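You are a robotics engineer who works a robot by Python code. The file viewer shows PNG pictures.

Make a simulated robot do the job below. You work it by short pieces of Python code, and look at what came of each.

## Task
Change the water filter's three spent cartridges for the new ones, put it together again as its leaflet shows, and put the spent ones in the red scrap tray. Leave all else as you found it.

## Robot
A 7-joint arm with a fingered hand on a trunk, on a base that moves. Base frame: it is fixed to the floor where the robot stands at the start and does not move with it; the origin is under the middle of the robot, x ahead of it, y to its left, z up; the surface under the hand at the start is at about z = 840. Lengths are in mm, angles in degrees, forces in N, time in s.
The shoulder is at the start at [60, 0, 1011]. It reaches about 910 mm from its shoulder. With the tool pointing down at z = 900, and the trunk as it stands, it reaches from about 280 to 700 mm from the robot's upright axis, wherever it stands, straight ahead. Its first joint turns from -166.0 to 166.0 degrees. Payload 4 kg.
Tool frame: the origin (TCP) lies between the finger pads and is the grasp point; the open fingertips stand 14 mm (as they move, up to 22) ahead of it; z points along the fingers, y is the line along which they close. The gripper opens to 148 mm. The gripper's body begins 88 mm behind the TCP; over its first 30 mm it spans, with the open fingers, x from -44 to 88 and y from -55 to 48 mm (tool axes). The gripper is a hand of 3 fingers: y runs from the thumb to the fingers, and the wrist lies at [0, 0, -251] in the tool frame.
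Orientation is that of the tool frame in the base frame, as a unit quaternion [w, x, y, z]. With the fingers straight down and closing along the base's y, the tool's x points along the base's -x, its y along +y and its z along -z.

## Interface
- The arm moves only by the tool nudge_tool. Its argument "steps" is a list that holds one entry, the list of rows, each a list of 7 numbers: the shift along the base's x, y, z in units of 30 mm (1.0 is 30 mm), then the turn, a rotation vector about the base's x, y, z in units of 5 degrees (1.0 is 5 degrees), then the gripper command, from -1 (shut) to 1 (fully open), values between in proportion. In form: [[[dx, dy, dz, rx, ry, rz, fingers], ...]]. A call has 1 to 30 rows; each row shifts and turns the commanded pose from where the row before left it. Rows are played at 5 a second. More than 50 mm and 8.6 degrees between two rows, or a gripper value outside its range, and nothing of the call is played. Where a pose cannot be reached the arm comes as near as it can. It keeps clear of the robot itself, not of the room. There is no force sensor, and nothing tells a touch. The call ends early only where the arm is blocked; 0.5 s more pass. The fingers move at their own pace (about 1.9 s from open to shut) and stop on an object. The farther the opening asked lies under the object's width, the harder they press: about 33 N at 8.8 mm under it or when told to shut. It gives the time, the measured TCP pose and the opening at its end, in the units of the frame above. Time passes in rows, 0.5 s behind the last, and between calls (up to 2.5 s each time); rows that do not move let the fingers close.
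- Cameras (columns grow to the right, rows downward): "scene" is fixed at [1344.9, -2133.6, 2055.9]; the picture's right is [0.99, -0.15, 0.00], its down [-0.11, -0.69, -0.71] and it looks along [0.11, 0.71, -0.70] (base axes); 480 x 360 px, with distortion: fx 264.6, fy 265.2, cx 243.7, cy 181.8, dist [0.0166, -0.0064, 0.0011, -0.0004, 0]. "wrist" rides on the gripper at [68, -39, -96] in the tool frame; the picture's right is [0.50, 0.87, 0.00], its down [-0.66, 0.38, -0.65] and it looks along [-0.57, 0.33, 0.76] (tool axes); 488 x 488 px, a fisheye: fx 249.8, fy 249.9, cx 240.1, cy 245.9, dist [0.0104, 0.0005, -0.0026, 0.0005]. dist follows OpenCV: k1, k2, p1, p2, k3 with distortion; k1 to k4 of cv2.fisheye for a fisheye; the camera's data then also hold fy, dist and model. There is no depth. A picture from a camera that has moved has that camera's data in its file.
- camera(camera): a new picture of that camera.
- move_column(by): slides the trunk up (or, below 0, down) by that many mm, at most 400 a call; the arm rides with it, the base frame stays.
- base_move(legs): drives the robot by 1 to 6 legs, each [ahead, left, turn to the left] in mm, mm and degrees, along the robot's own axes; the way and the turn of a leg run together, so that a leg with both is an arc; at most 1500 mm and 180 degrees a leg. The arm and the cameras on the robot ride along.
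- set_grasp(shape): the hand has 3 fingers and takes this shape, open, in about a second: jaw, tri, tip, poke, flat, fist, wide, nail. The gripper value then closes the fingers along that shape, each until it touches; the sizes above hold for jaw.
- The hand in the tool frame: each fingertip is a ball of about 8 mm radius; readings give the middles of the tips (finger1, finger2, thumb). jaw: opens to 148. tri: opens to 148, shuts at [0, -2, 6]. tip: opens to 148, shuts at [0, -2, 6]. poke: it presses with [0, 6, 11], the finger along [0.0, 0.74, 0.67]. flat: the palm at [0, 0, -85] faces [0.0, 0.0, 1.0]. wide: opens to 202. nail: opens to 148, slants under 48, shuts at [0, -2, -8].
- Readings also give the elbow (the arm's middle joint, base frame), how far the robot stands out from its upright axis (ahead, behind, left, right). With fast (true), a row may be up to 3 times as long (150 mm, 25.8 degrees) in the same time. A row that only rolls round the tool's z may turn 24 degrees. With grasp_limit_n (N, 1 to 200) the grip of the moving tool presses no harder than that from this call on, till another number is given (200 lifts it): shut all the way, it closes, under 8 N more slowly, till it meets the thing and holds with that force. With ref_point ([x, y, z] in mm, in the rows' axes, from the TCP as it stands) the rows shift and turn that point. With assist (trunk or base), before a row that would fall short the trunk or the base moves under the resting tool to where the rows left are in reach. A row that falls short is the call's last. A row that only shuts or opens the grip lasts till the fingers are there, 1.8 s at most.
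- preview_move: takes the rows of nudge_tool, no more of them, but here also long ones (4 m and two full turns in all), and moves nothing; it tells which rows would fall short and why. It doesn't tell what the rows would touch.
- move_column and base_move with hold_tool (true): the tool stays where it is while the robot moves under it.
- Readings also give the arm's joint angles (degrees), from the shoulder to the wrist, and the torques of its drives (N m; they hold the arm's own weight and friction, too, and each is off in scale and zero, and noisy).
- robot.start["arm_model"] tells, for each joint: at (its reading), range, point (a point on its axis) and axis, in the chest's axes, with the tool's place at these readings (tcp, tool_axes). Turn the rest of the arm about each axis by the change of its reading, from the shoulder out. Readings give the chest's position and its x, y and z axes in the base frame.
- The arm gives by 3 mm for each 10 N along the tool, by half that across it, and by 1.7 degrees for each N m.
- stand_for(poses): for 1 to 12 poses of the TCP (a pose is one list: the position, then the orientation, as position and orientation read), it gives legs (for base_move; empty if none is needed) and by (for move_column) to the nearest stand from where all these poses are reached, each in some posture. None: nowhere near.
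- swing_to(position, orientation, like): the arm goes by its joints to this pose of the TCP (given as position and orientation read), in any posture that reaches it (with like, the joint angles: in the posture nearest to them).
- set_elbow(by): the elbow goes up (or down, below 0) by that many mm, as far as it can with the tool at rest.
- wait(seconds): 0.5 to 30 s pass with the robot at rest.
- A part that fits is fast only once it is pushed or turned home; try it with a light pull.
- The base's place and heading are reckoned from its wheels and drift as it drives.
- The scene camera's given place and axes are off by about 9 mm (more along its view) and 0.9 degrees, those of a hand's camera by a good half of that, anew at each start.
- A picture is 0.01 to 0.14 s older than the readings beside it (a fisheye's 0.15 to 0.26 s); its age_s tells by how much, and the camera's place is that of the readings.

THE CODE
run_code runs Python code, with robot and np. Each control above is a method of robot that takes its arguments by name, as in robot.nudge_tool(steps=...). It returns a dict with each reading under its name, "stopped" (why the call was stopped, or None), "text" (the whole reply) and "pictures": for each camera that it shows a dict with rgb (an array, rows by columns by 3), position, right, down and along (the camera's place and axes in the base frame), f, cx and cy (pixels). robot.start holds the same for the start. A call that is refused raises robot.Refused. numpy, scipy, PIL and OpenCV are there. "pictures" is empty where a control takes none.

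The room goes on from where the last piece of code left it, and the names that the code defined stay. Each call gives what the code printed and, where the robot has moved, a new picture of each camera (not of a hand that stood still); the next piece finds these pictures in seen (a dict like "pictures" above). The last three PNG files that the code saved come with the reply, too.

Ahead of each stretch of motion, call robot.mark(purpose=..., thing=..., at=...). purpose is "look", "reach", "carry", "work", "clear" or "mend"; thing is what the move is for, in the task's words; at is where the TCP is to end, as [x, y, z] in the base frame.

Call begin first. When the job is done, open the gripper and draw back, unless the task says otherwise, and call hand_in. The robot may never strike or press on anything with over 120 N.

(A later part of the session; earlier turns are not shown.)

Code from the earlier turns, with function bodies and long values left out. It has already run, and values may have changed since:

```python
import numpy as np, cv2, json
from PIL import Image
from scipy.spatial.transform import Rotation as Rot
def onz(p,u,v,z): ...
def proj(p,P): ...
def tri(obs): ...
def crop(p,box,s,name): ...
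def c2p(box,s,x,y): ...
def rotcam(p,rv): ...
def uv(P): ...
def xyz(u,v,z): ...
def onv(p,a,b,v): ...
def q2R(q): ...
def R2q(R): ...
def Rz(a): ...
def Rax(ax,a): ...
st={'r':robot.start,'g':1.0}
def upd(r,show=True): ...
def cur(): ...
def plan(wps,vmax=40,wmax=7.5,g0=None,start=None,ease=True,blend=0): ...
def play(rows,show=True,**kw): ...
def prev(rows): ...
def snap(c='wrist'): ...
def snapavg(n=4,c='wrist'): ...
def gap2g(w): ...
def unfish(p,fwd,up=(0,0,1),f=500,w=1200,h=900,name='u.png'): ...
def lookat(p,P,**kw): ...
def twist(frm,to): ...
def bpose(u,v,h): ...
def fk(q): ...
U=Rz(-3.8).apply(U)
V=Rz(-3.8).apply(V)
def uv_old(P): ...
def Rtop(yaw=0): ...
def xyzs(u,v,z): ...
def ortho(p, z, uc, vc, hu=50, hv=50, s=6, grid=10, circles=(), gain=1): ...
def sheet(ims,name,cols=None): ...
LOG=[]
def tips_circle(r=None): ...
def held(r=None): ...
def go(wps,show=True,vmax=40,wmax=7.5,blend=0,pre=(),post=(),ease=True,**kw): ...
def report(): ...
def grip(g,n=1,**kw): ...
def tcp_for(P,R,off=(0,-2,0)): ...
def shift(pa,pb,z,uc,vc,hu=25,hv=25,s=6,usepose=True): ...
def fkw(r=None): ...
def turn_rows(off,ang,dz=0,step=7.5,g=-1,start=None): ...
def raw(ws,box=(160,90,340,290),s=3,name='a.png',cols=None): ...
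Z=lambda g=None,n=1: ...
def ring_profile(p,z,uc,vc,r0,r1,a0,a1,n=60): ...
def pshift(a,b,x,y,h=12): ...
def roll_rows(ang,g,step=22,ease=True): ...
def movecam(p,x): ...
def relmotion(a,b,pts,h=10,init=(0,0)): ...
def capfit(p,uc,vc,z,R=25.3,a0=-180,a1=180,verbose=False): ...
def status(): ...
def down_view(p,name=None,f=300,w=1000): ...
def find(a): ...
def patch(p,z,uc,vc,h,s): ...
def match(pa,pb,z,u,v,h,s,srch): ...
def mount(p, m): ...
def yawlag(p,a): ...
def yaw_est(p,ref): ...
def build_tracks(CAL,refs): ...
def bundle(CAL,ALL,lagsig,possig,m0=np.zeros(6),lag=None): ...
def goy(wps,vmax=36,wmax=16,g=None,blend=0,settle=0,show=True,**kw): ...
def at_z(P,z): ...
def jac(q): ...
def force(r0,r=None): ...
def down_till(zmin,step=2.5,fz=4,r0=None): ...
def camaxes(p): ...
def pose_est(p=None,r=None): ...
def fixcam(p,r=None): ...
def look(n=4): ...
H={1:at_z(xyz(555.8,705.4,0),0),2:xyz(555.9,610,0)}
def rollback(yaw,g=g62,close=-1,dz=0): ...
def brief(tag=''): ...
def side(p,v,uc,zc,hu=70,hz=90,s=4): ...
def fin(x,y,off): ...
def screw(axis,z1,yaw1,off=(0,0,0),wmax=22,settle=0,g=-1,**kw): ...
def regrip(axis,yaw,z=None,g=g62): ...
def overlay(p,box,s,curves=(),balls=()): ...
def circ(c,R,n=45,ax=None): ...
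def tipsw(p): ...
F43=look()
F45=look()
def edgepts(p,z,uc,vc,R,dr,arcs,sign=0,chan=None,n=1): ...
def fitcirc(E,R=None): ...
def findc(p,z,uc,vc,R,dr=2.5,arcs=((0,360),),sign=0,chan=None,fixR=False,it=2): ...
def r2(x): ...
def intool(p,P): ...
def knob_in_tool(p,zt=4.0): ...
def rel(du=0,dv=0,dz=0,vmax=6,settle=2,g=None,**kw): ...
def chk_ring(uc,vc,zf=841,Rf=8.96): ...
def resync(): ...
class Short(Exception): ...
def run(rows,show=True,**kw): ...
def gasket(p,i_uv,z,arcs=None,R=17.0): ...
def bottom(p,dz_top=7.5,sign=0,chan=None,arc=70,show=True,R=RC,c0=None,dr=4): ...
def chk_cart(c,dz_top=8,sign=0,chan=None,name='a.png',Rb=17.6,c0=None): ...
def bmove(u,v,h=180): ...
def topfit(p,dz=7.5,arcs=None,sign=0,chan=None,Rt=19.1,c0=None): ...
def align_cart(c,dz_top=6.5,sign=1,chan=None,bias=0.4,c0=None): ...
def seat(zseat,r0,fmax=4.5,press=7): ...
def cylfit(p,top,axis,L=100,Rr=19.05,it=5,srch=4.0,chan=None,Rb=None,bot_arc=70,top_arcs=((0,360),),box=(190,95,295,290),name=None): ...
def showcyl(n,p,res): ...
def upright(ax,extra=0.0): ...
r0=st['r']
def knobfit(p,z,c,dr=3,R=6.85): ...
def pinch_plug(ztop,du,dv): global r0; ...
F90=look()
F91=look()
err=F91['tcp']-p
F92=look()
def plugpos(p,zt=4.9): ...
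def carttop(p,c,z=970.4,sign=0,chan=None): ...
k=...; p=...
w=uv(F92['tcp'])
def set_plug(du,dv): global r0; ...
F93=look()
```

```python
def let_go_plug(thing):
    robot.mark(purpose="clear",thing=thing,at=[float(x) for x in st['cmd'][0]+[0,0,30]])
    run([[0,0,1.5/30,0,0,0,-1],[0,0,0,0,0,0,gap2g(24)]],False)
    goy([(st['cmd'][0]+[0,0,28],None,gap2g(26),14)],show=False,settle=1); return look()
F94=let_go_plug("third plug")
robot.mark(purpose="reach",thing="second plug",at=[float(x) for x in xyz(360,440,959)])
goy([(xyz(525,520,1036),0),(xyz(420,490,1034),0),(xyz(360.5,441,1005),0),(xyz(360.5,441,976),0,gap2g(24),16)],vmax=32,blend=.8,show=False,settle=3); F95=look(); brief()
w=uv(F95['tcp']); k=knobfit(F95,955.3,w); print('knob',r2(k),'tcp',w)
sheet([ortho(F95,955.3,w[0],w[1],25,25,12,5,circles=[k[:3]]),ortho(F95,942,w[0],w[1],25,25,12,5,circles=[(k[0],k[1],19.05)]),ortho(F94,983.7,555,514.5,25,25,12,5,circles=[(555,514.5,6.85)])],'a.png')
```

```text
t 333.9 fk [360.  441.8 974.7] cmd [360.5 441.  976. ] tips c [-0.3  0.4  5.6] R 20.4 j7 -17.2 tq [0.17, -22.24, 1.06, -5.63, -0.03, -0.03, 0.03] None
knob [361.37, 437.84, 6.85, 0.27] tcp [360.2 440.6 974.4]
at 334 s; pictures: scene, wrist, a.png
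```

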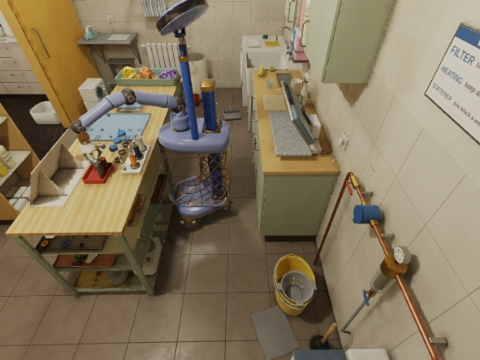

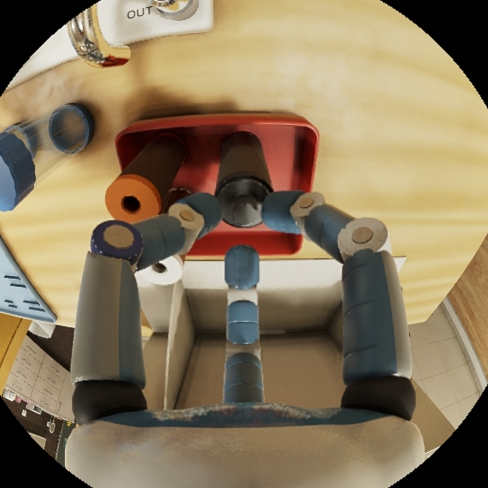

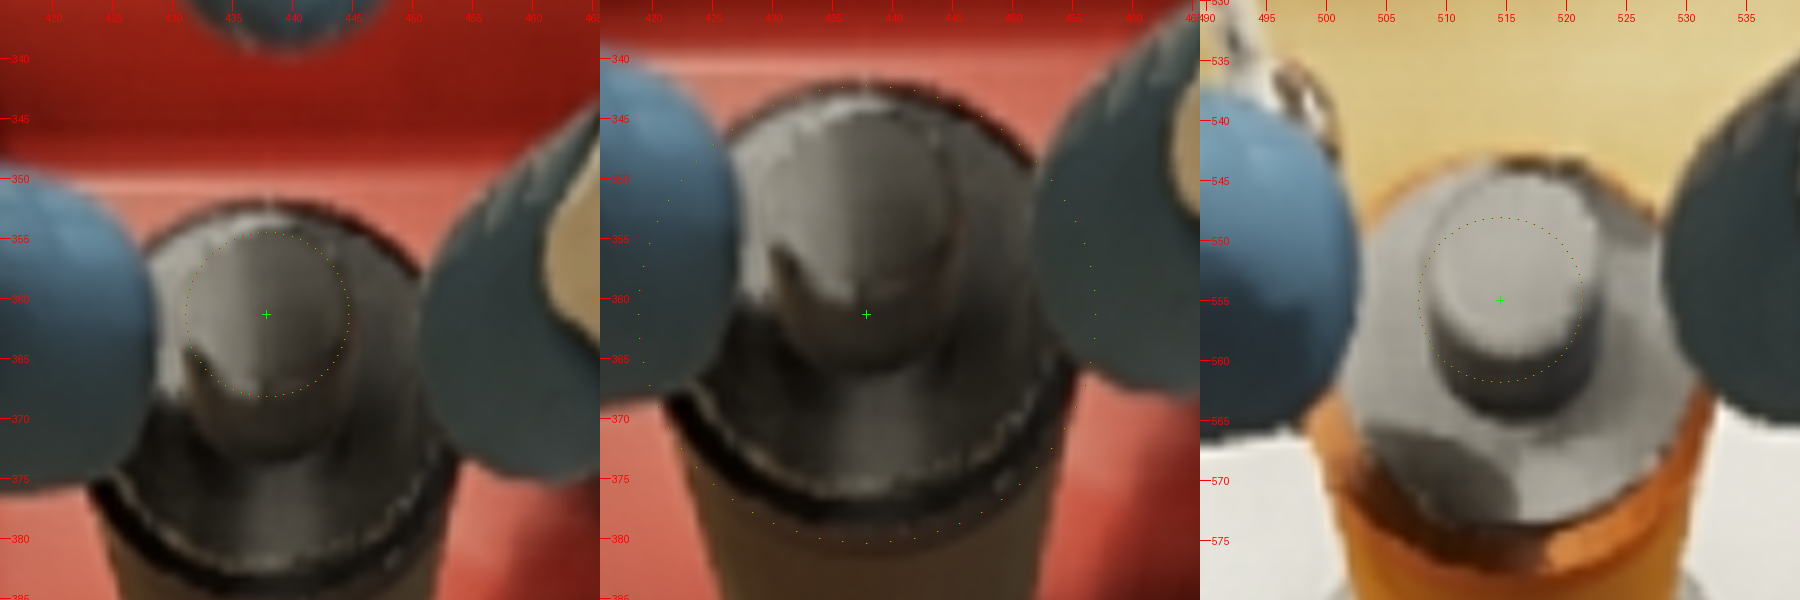

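```python
pinch_plug(955.3,1.0,-2.8); F96=look()
robot.mark(purpose="carry",thing="second plug",at=[float(x) for x in at_z(H[2],987)])
p=st['cmd'][0].copy()
goy([(p+[0,0,6],None,None,3),(p+[0,0,15],None,None,6),(p+[0,0,34],None,None,12)],show=False,settle=2); F97=look(); brief(); print(st['r']['finger_gap'],st['r']['fingertips'])
sheet([overlay(q,(190,120,290,270),6) for q in (F96,F97)],'a.png')
```

```text
t 335.0 fk [360.3 438.9 963.3] cmd [361.5 438.2 964.3] tips c [0.7 0.4 5.7] R 18.2 j7 -16.9 tq [0.38, -21.45, 1.22, -5.95, 0.02, 0.05, 0.03] None
  cmd 962.8 fk [359.8 438.6 963.8] F [-0.1  0.6  0.1] M [-0.16, -0.11, 0.02]
  cmd 961.3 fk [360.9 438.9 961.6] F [-0.8 -0.8 -0.7] M [0.2, -0.25, -0.05]
  cmd 959.8 fk [360.7 438.8 960.6] F [-1.  -0.3 -0. ] M [-0.01, -0.3, -0.02]
  cmd 958.3 fk [360.7 438.8 960. ] F [-0.1  0.9  2.1] M [-0.29, -0.07, -0.0]
  cmd 957.3 fk [360.5 438.5 959. ] F [-0.7 -0.4  3.5] M [0.13, -0.37, 0.02]
grip t 338.7 fk [360.5 438.6 960.6] cmd [361.5 438.2 957.3] tips c [-1.2  0.6  6.1] R 16.4 j7 -16.9 tq [-0.07, -17.79, 0.42, -4.08, -0.15, -0.09, 0.04] None
[0.  0.4 6.3]
 t 340.6 fk [360.6 437.4 992.3] cmd [361.5 438.2 991.3] tips c [-1.2  1.2  6. ] R 16.1 j7 -17.0 tq [0.0, -21.28, 0.92, -6.28, -0.05, 0.09, 0.05] None
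15.9 [[13.6, 7.6, 5.9], [-15.1, 9.3, 6.3], [0.2, -14.9, 5.7]]
at 341 s; pictures: scene, wrist, a.png
```

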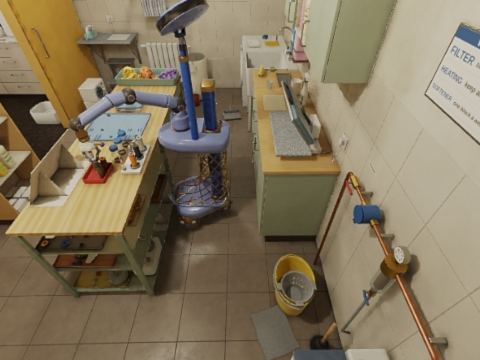

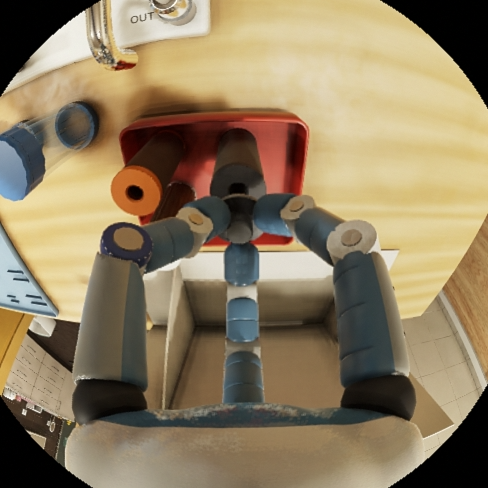

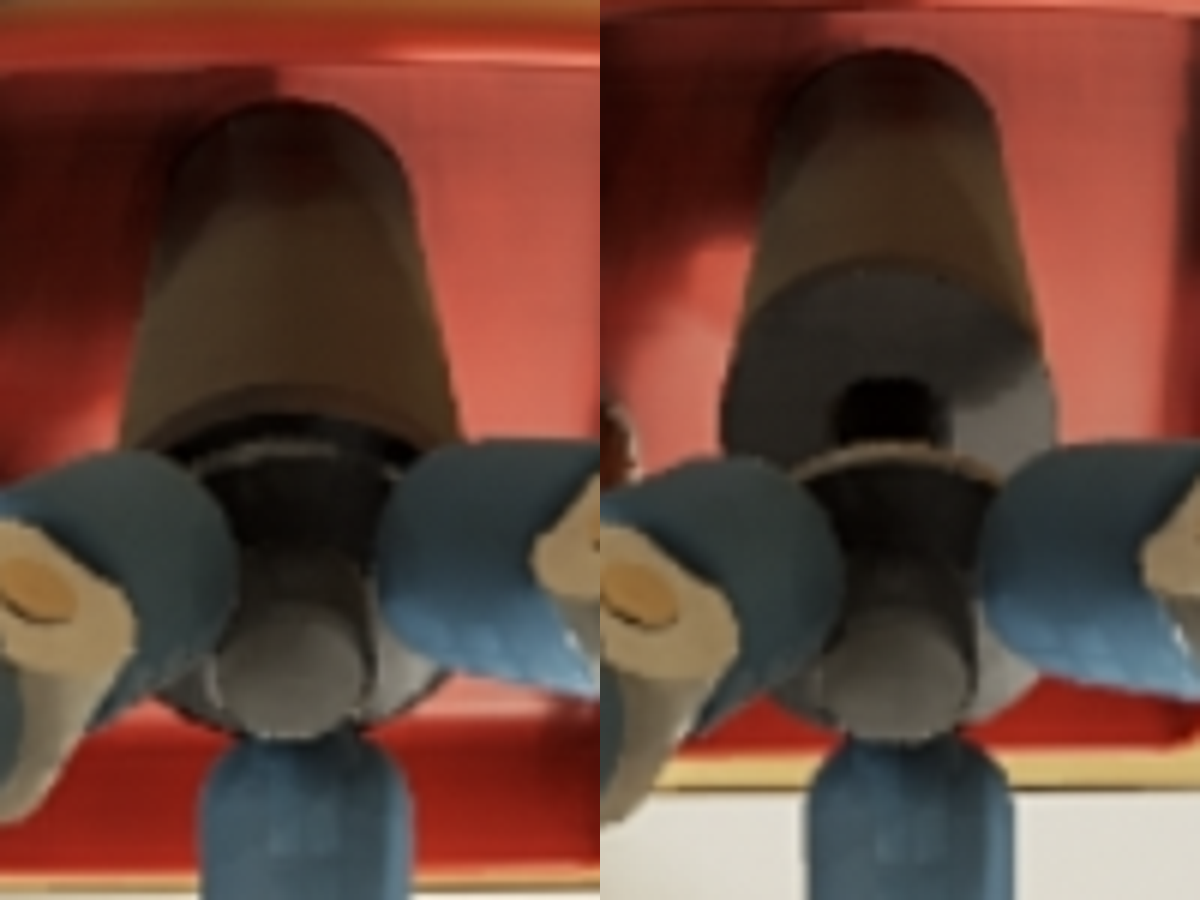

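```python
p=st['cmd'][0].copy(); err=F97['tcp']-p
goy([(at_z(p+15*U+35*V,1032),0),(xyz(480,575,1038),0),(at_z(xyz(554.6,609.8,0)-err,1025),0,None,20),(at_z(xyz(554.6,609.8,0)-err,1011),0,None,12)],vmax=30,blend=.8,show=False,settle=3); F98=look(); brief()
def plug_view(p,c):
    w=uv(p['tcp']); k,d=plugpos(p); b=findc(p,970.4,c[0],c[1],7.1,dr=2.5,arcs=[(-50,50)],sign=1,fixR=True,it=3); o=findc(p,970.4,c[0],c[1],19.05,dr=3,arcs=[(-95,-65),(65,95)],sign=0,fixR=True,it=2)
    print('tcp',w,'knob',r2(k),'disc',r2(d),'bore',r2(b),'outer',r2(o))
    sheet([ortho(p,970.4,w[0]+4,w[1],24,24,14,2,circles=[b[:3],(b[0],b[1],19.05)],gain=1.5),ortho(p,w[2]-4.9,w[0]+4,w[1],24,24,14,2,circles=[k[:3]],gain=1.5)],'a.png'); return k,b
k,b=plug_view(F98,(554.6,609.8))
```

```text
t 344.1 fk [ 556.   611.7 1012. ] cmd [ 555.9  611.9 1011. ] tips c [-1.2  1.2  6. ] R 16.1 j7 -18.3 tq [0.23, -10.73, 0.56, -4.98, -0.05, 0.05, 0.02] None
tcp [ 556.1  611.  1012. ] knob [554.62, 611.28, 6.85, 0.41] disc [554.26, 608.72, 15.5, 0.28] bore [566.75, 609.58, 7.1, 1.02] outer [553.96, 609.36, 19.05, 0.22]
at 344 s; pictures: scene, wrist, a.png
```

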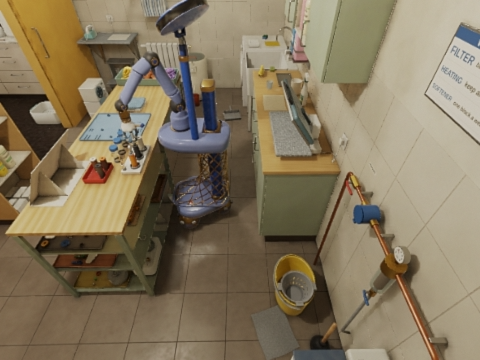

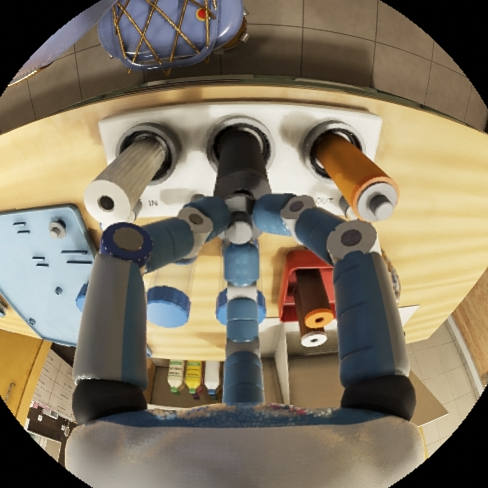

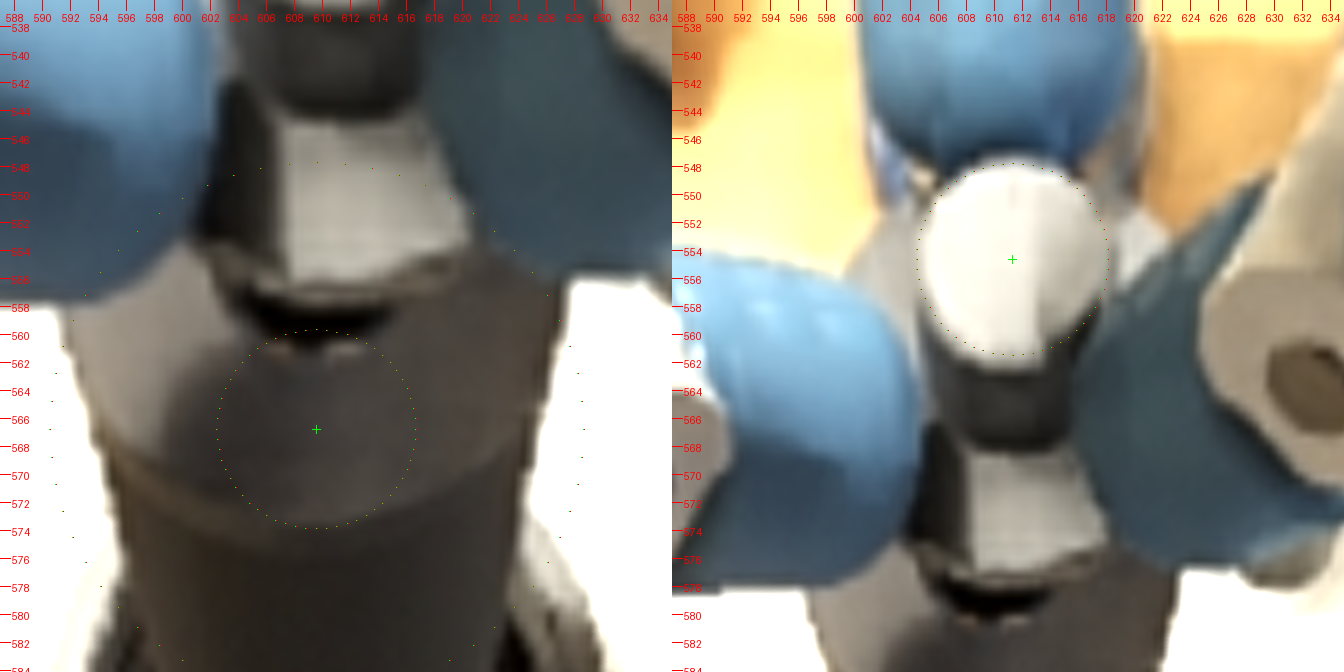

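```python
robot.mark(purpose="carry",thing="second plug",at=[float(x) for x in xyz(555.3,610,989)])
ok=set_plug(-0.6,-1.8); print(ok); brief()
p=look(); Image.fromarray(np.clip(p['rgb'],0,255).astype(np.uint8)).resize((976,976),Image.BICUBIC).save('a.png')
```

```text
t 345.3 fk [ 555.1  609.9 1001.2] cmd [ 555.3  610.1 1000.3] tips c [-1.2  1.2  6. ] R 16.1 j7 -17.7 tq [-0.09, -10.63, 0.69, -4.98, -0.04, 0.1, 0.05] None
 t 346.2 fk [555.5 609.7 995.1] cmd [555.3 610.1 994.3] tips c [-1.2  1.2  6. ] R 16.1 j7 -17.4 tq [0.03, -11.04, 0.78, -4.37, -0.06, -0.02, 0.03] None
[-1.5 -1.4  0.3]
[-1.5 -2.7 -0.7]
  cmd 988.3 fk [555.5 609.7 988.9] F [-2.  -2.3 -1.5] M [0.53, -0.47, -0.02]
  cmd 986.3 fk [555.7 608.9 989. ] F [-0.8 -0.9  7.8] M [0.23, -0.33, 0.0]
True
 t 347.8 fk [555.7 608.9 989. ] cmd [555.3 610.1 986.3] tips c [-1.2  1.2  6. ] R 16.1 j7 -17.2 tq [-0.07, -8.25, 0.42, -2.87, -0.1, -0.04, 0.05] None
at 348 s; pictures: scene, wrist, a.png
```

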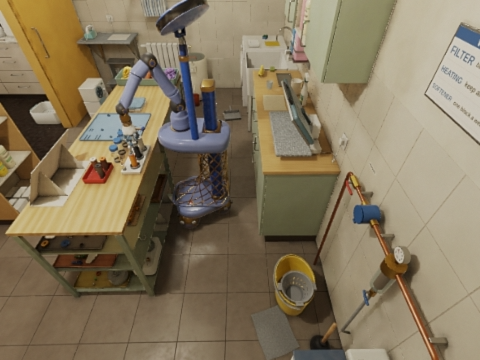

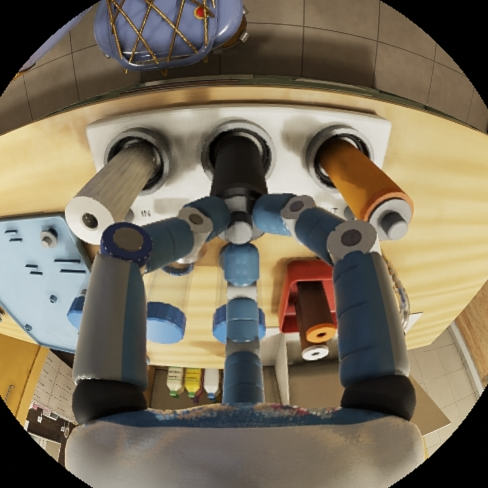

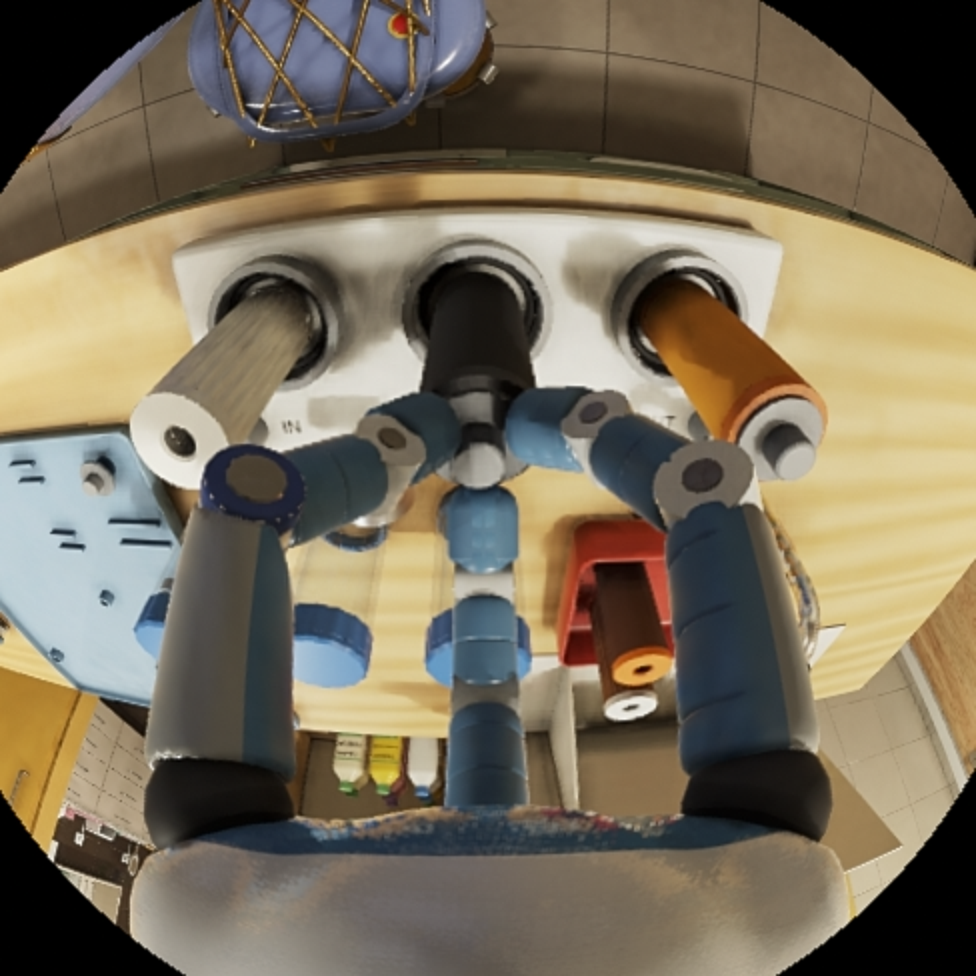

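```python
p=let_go_plug("second plug"); F99=p
print(uv(p['tcp']))
sheet([ortho(p,970.4,555,610,30,30,10,5,gain=1.5),ortho(p,868,453,890,30,30,10,5)],'a.png')
```

```text
[ 555.   609.  1016.2]
at 350 s; pictures: scene, wrist, a.png
```

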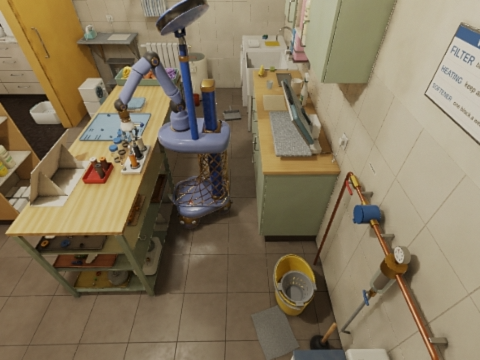

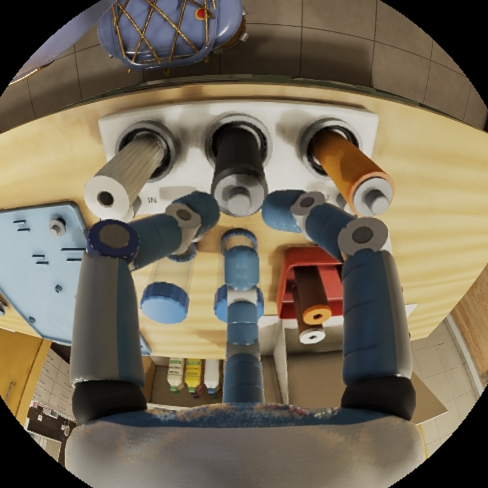

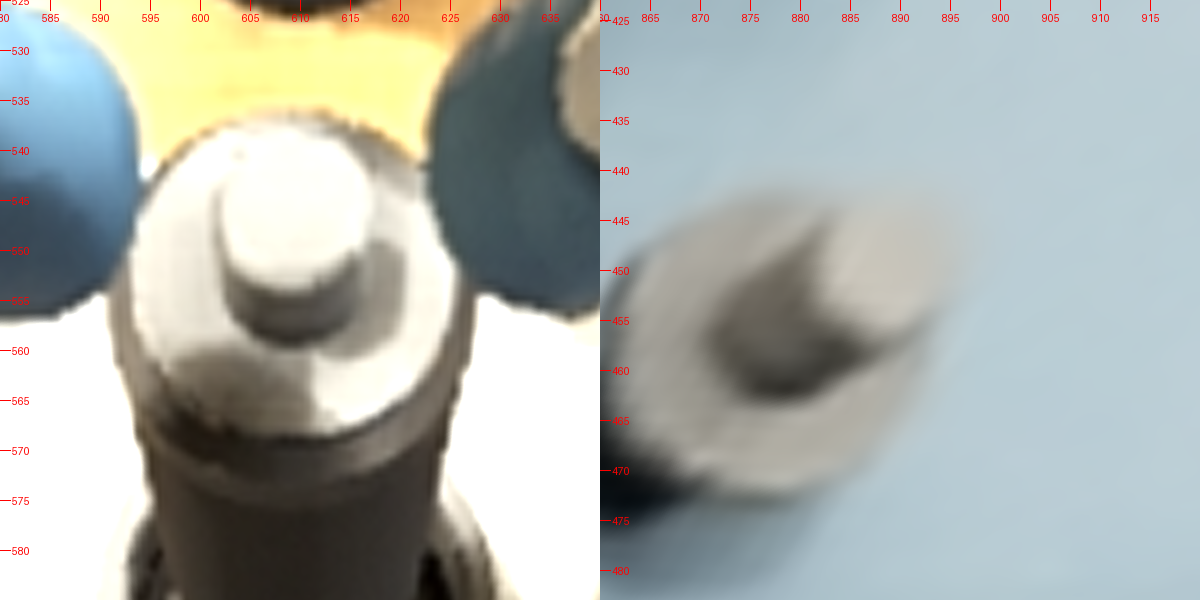

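```python
robot.mark(purpose="reach",thing="first plug",at=[float(x) for x in xyz(451,889,872)])
goy([(xyz(520,745,1016),0,gap2g(26)),(xyz(462,875,975),0,gap2g(26)),(xyz(451,889,930),0,gap2g(26),25),(xyz(451,889,900),0,gap2g(26),14)],vmax=40,blend=1.2,settle=2,show=False)
p=look(); F100=p; brief()
k=knobfit(p,868,(451,889),dr=4); print(uv(p['tcp']),r2(k))
sheet([ortho(p,868,451,889,30,30,10,5,circles=[k[:3]]),ortho(p,855,451,889,30,30,10,5)],'a.png')
```

```text
t 353.4 fk [452.7 890.  900.1] cmd [451. 889. 900.] tips c [ 0.1 -0.1  6.1] R 21.1 j7 -71.3 tq [0.39, -14.27, 0.32, -3.41, -0.05, -0.02, -0.02] None
[452.2 888.7 900.1] [454.17, 887.65, 6.85, 0.12]
at 353 s; pictures: scene, wrist, a.png
```

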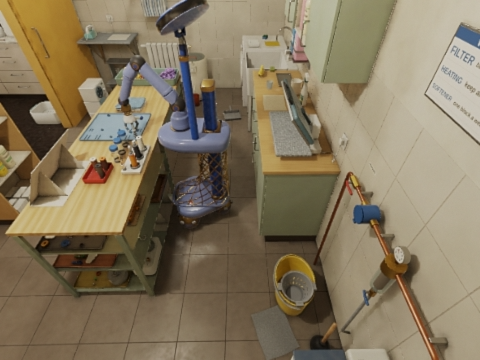

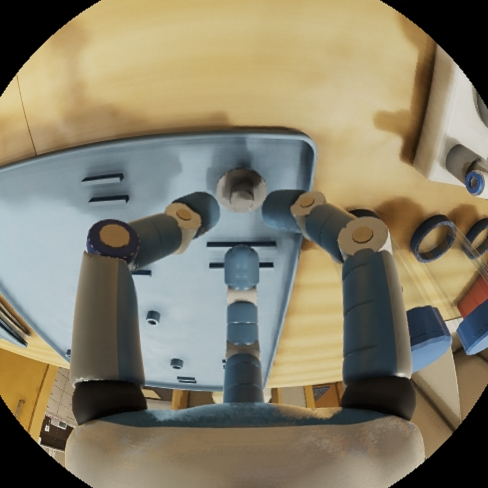

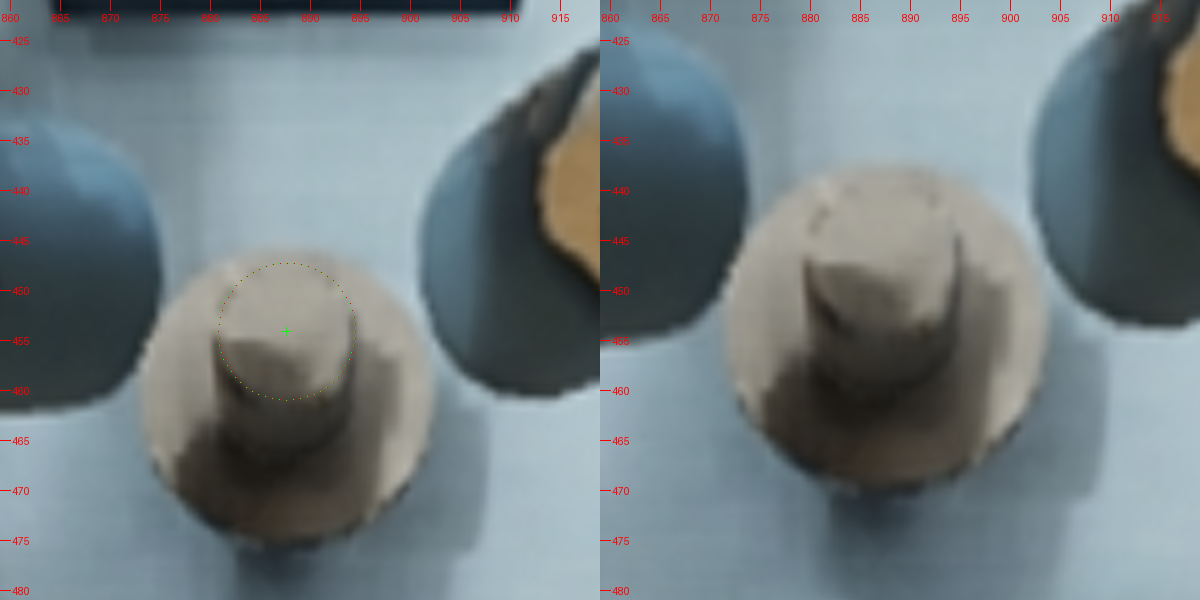

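```python
pinch_plug(868,2.0,-1.0)
p=look(); F101=p
print(uv(p['tcp']), r2(plugpos(p)[0]))
```

```text
t 354.8 fk [453.3 889.1 876.3] cmd [453.  888.  875.3] tips c [ 0.2 -0.6  6. ] R 18.3 j7 -71.3 tq [-0.05, -14.69, 0.09, -3.47, -0.04, -0.01, 0.02] None
  cmd 873.8 fk [454.2 889.  875.7] F [ 0.5 -0.3  1.1] M [0.08, 0.17, -0.02]
  cmd 872.3 fk [453.8 888.4 873.3] F [-0.4 -0.   0.8] M [-0.07, -0.05, 0.01]
  cmd 870.8 fk [454.  888.5 872.7] F [-0.   0.3  2.2] M [-0.19, 0.09, 0.03]
  cmd 869.3 fk [453.3 888.6 872.9] F [-0.2  2.3  9.3] M [-0.26, -0.31, 0.04]
grip t 357.8 fk [453.9 886.8 874.1] cmd [453.  888.  869.3] tips c [-0.4 -1.4  6.2] R 15.9 j7 -71.2 tq [1.52, -10.29, -0.94, -2.49, -0.18, -0.85, 0.01] None
[ 1.6 -3.6 13.7]
[453.6 885.5 873.9] [454.45, 886.46, 6.85, 0.33]
at 358 s; pictures: scene, wrist
```

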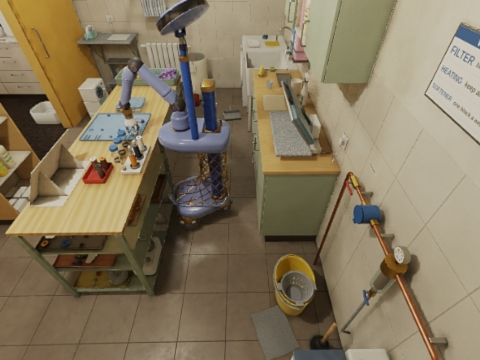

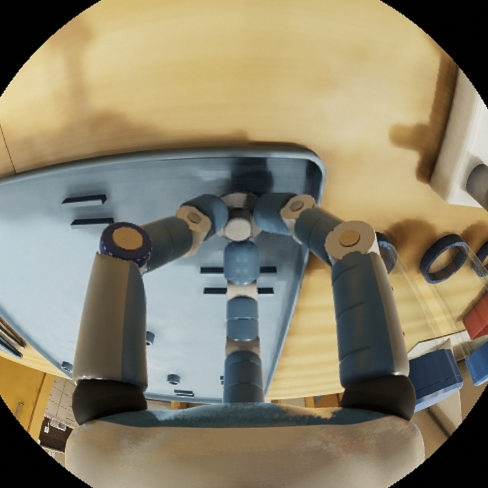

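```python
robot.mark(purpose="carry",thing="first plug",at=[float(x) for x in xyz(555,704.5,989)])
goy([(st['cmd'][0]+[0,0,16],None,-1,4),(st['cmd'][0]+[0,0,40],None,-1,10)],show=False,settle=1)
p=look(); F102=p; brief()
print(uv(p['tcp']), r2(plugpos(p)[0]), r2(plugpos(p)[1]))
w=uv(p['tcp']); sheet([ortho(p,w[2]-4.9,w[0]+4,w[1],30,30,10,5,gain=1.4)],'a.png')
```

```text
t 359.8 fk [454.5 887.5 911. ] cmd [453.  888.  909.3] tips c [ 0.3 -3.6  5.7] R 13.7 j7 -70.4 tq [0.29, -13.33, -0.06, -3.65, -0.05, 0.09, 0.01] None
[454.2 886.4 910.6] [454.09, 889.71, 6.85, 0.48] [452.29, 890.68, 15.5, 0.08]
at 360 s; pictures: scene, wrist, a.png
```

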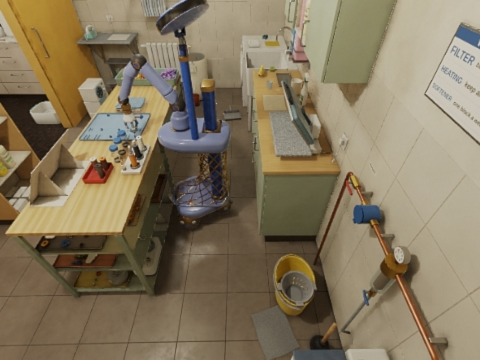

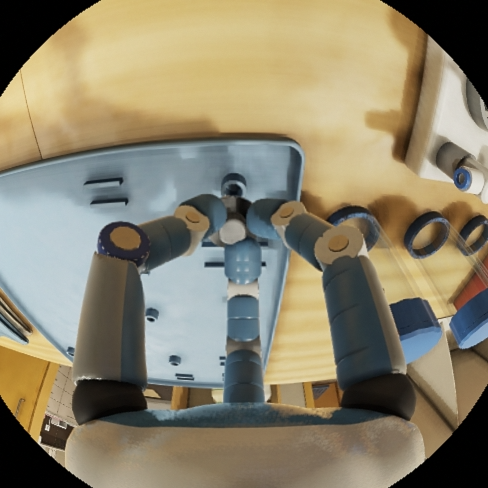

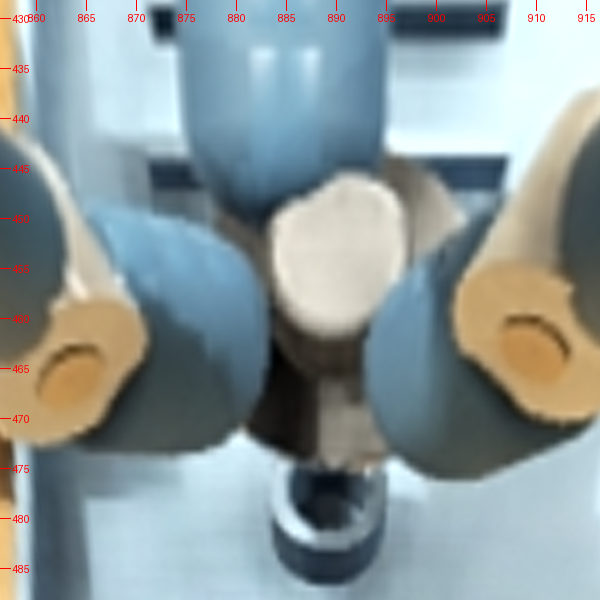

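```python
r=st['r']; print(r['fingertips'], r.get('opening'))
for rr,_,_ in LOG[-6:]: print(rr['time'],rr['fingertips'])
P,R=pose_est(F102)
for t in r['fingertips']: print(uv(P+R.apply(t)))
p=look(8)
balls=[(p['tcp']+R.apply(t),8) for t in r['fingertips']]
sheet([overlay(p,(170,160,310,300),5,balls=balls),overlay(F98,(170,160,310,300),5)],'a.png')
print([k for k in r.keys()])
```

```text
[[8.6, 7.2, 7.6], [-10.1, 5.3, 3.4], [-0.1, -17.3, 6.0]] None
355.4 [[15.7, 9.0, 5.8], [-15.4, 8.9, 6.1], [0.2, -18.9, 6.1]]
356.0 [[15.7, 9.0, 5.8], [-15.4, 8.9, 6.1], [0.2, -18.9, 6.1]]
356.4 [[15.7, 9.0, 5.8], [-15.4, 8.9, 6.1], [0.2, -18.9, 6.1]]
356.9 [[16.5, 9.5, 6.0], [-15.4, 8.9, 6.1], [-0.1, -17.3, 6.0]]
357.8 [[12.8, 7.4, 6.7], [-13.5, 7.6, 5.9], [-0.1, -17.3, 6.0]]
359.8 [[8.6, 7.2, 7.6], [-10.1, 5.3, 3.4], [-0.1, -17.3, 6.0]]
[458.1 876.  903.3]
[442.8 887.  907.4]
[462.8 901.6 904.9]
['stopped', 'text', 'time', 'position', 'orientation', 'finger_gap', 'shape', 'fingertips', 'joint angles', 'joint torques', 'elbow', "joints allow a turn about the tool's z of", 'trunk travel left (down, up)', 'robot x, y, heading', 'stands out', 'chest position', 'chest axes', 'pictures']
at 360 s; pictures: a.png
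```

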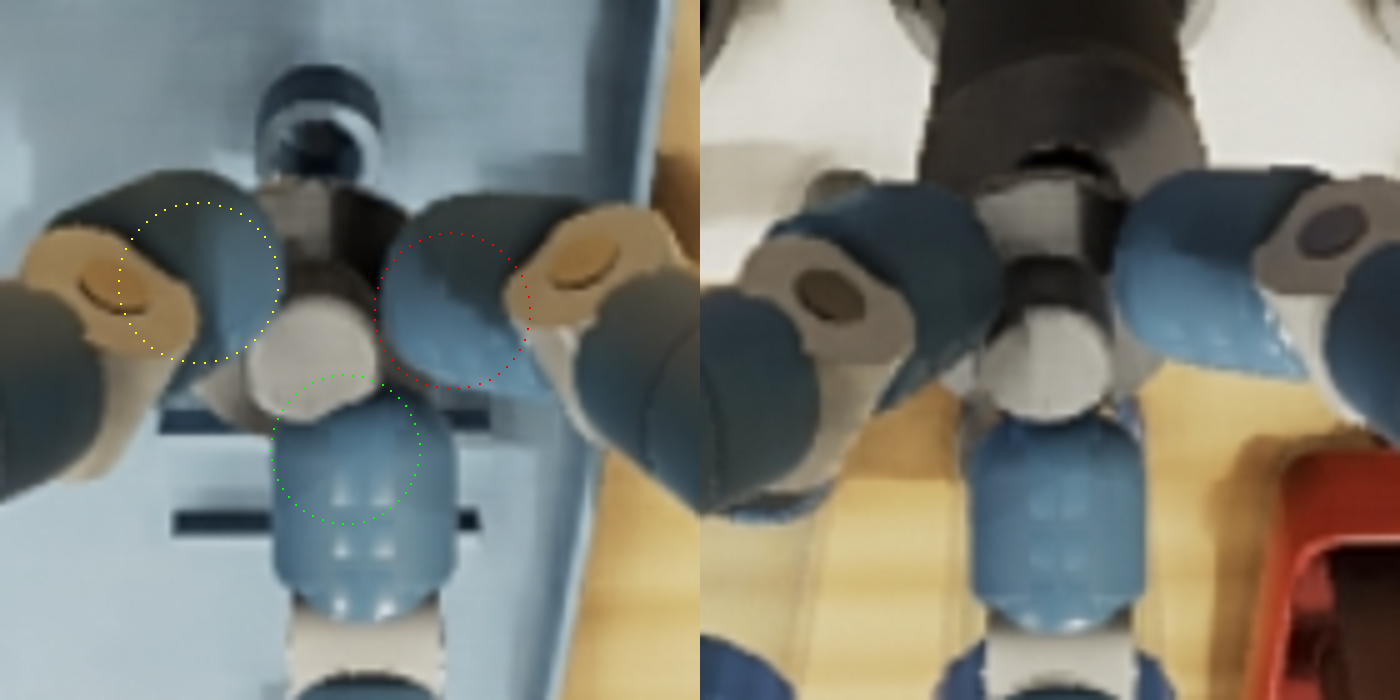

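```python
F103=p
w=uv(p['tcp']); print(w, plugpos(F98), uv(F98['tcp']))
ims=[]
for q in (p,F98):
    w=uv(q['tcp']); k,d=plugpos(q)
    ims+= [ortho(q,w[2]-4.9,w[0]+2,w[1]+1,22,22,14,2,circles=[k[:3]],gain=1.5),ortho(q,w[2]-4.9-13.3,w[0]+2,w[1]+1,22,22,14,2,circles=[d[:3]],gain=1.5)]
sheet(ims,'a.png',2)
```

```text
[454.2 886.4 910.6] (array([554.6, 611.3,   6.8,   0.4]), array([554.3, 608.7,  15.5,   0.3])) [ 556.1  611.  1012. ]
at 360 s; pictures: a.png
```

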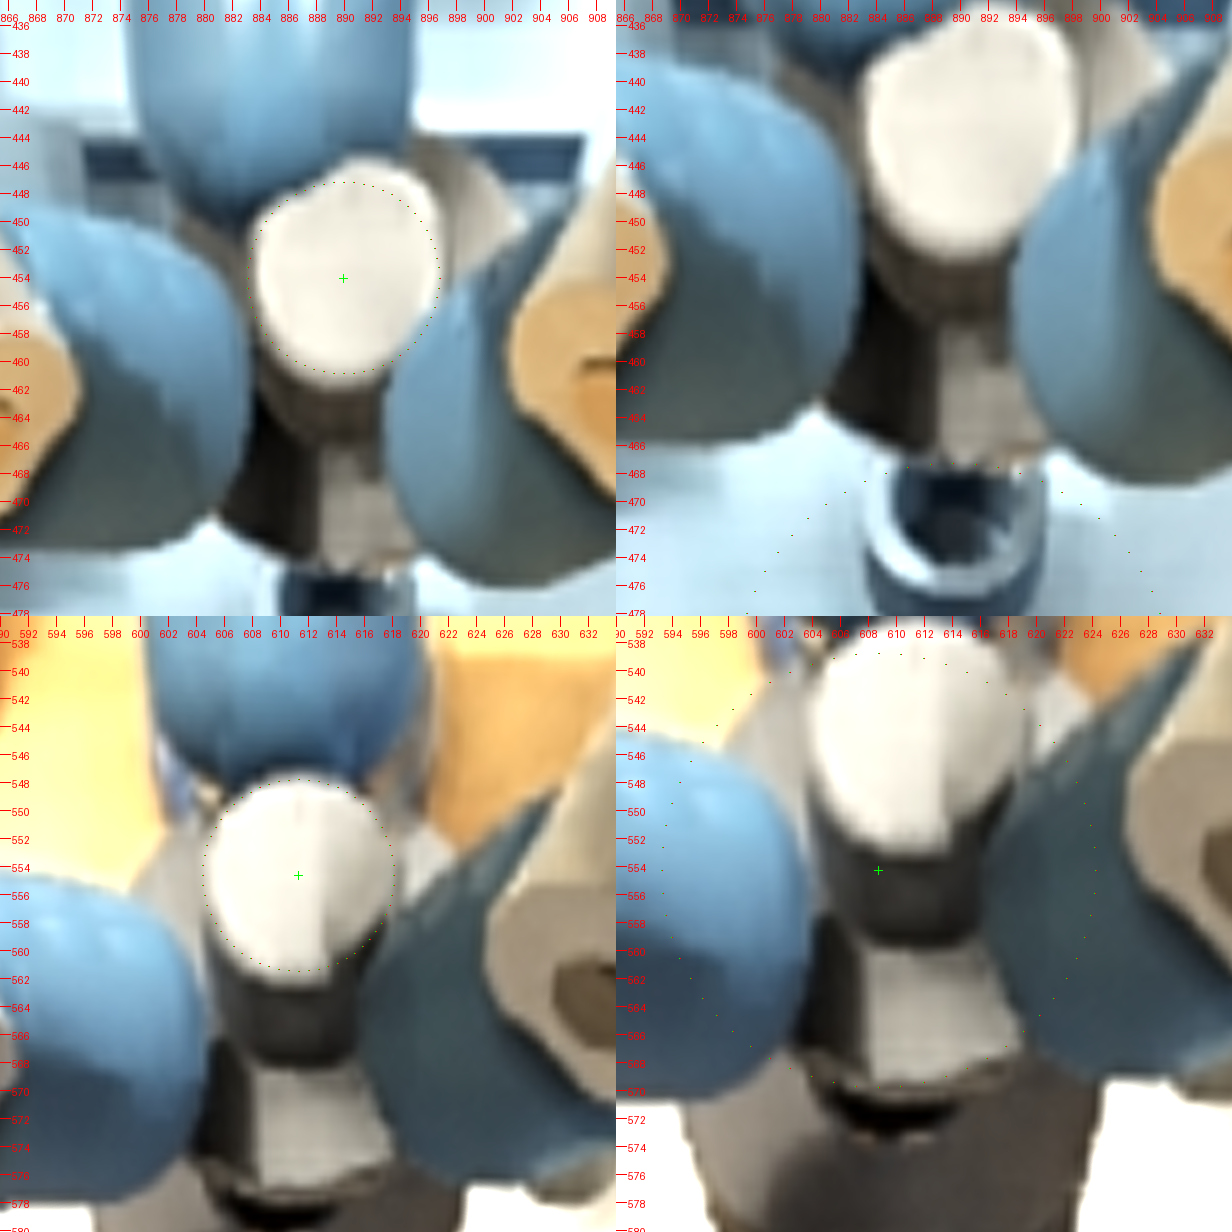

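```python
def plug_model(top,tu,tv,h=10.3,Rk=6.85,Rd=16.0,hb=13.3,stem=None):
    ax=np.array([0,0,1.])+np.tan(np.radians(tu))*U+np.tan(np.radians(tv))*V; ax/=np.linalg.norm(ax)
    e1=np.cross(V,ax); e1/=np.linalg.norm(e1); e2=np.cross(ax,e1); a=np.radians(np.arange(0,360,6.))[:,None]
    ring=lambda d,R: top-d*ax+R*(np.cos(a)*e1+np.sin(a)*e2)
    return [ring(0,Rk),ring(h,Rk),ring(h,Rd),ring(hb,Rd)]
k=knobfit(F99,983.7,(554.5,609.5)); print(k)
k2=knobfit(F100,868,(454,887.7)); print(k2)
sheet([overlay(F99,(205,160,275,230),10,curves=plug_model(xyz(k[0],k[1],983.7),0,0)),overlay(F100,(205,155,275,225),10,curves=plug_model(xyz(k2[0],k2[1],868),0,0)),
 overlay(F98,(200,180,270,250),10,curves=plug_model(xyz(555.3,611.3,1007.1),0,0)),overlay(F103,(200,185,270,255),10,curves=plug_model(xyz(454,889.9,905.7),11,0))],'a.png',2)
```

```text
[554.4 609.    6.8   0.2]
[454.1 887.6   6.8   0.1]
at 360 s; pictures: a.png
```

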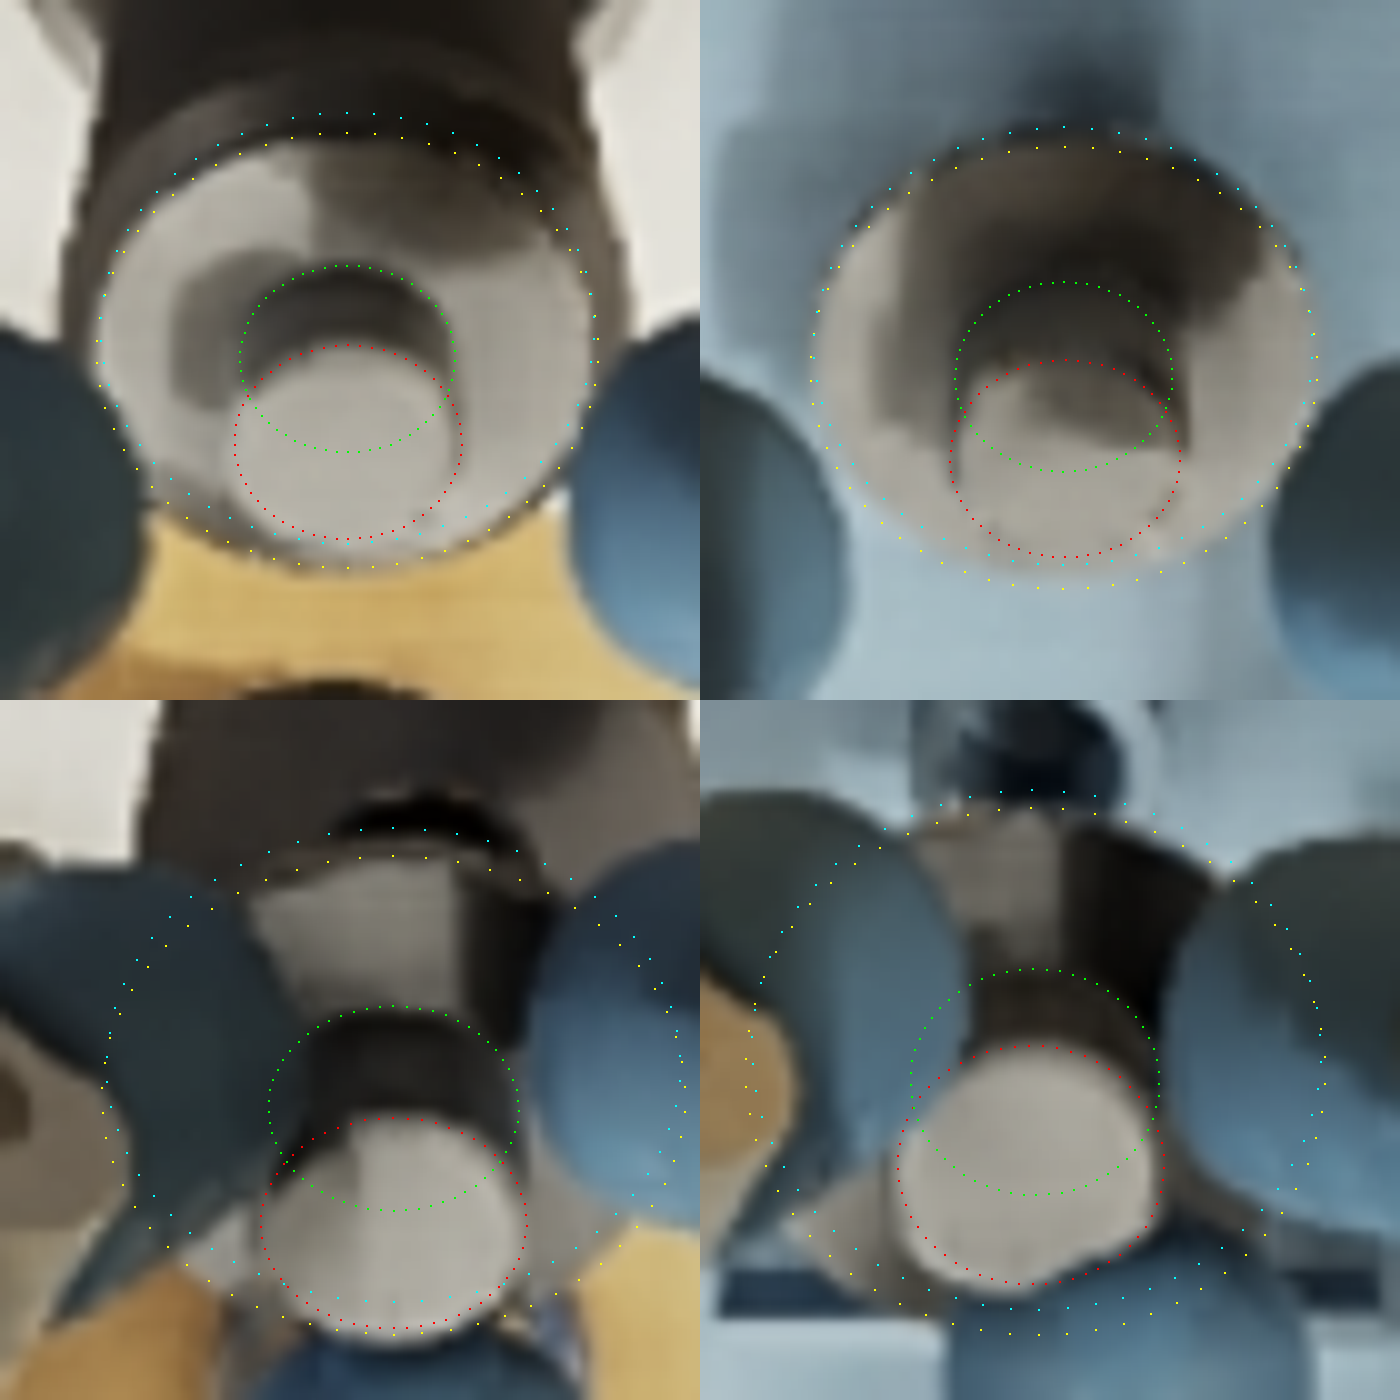

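```python
ax=np.array([0,0,1.])*np.cos(np.radians(12))+np.sin(np.radians(12))*U
Rt=Rot.from_rotvec(np.cross(ax,[0,0,1.])/np.sin(np.radians(12))*np.radians(12)); print(Rt.apply(ax))
```

```text
[-0.  0.  1.]
at 360 s; pictures: none, as the robot has not moved
```

```python
RT12=Rt*Rtop(0)
go([(xyz(460,878,985),None,-1,28),(xyz(520,770,1024),RT12,-1),(xyz(554,701.3,1020),RT12,-1,26),(xyz(554,701.3,1012),RT12,-1,8)],vmax=34,blend=1.0,post=Z(-1,3),show=False)
p=look(8); F104=p; brief(); print(st['r']['fingertips'])
w=uv(p['tcp']); print(w)
k,b=plug_view(p,(555,704.5))
overlay(p,(195,160,285,255),10,curves=plug_model(xyz(k[0],k[1],w[2]-4.9),0,0,Rd=15.5)).save('b.png')
```

```text
t 362.9 fk [ 551.6  700.5 1012.9] cmd [ 554.   701.3 1012. ] tips c [-2.4 -4.5  5. ] R 12.5 j7 -39.9 tq [0.36, -10.91, 0.5, -4.48, 0.04, 0.21, -0.02] None
[[5.6, 5.0, 5.0], [-10.1, 5.3, 3.4], [-0.4, -16.8, 6.5]]
[ 552.2  699.9 1011.9]
tcp [ 552.2  699.9 1011.9] knob [552.77, 704.82, 6.85, 0.43] disc [552.88, 703.6, 15.5, 0.18] bore [568.5, 705.22, 7.1, 0.27] outer [556.41, 704.69, 19.05, 0.33]
at 363 s; pictures: scene, wrist, a.png, b.png
```

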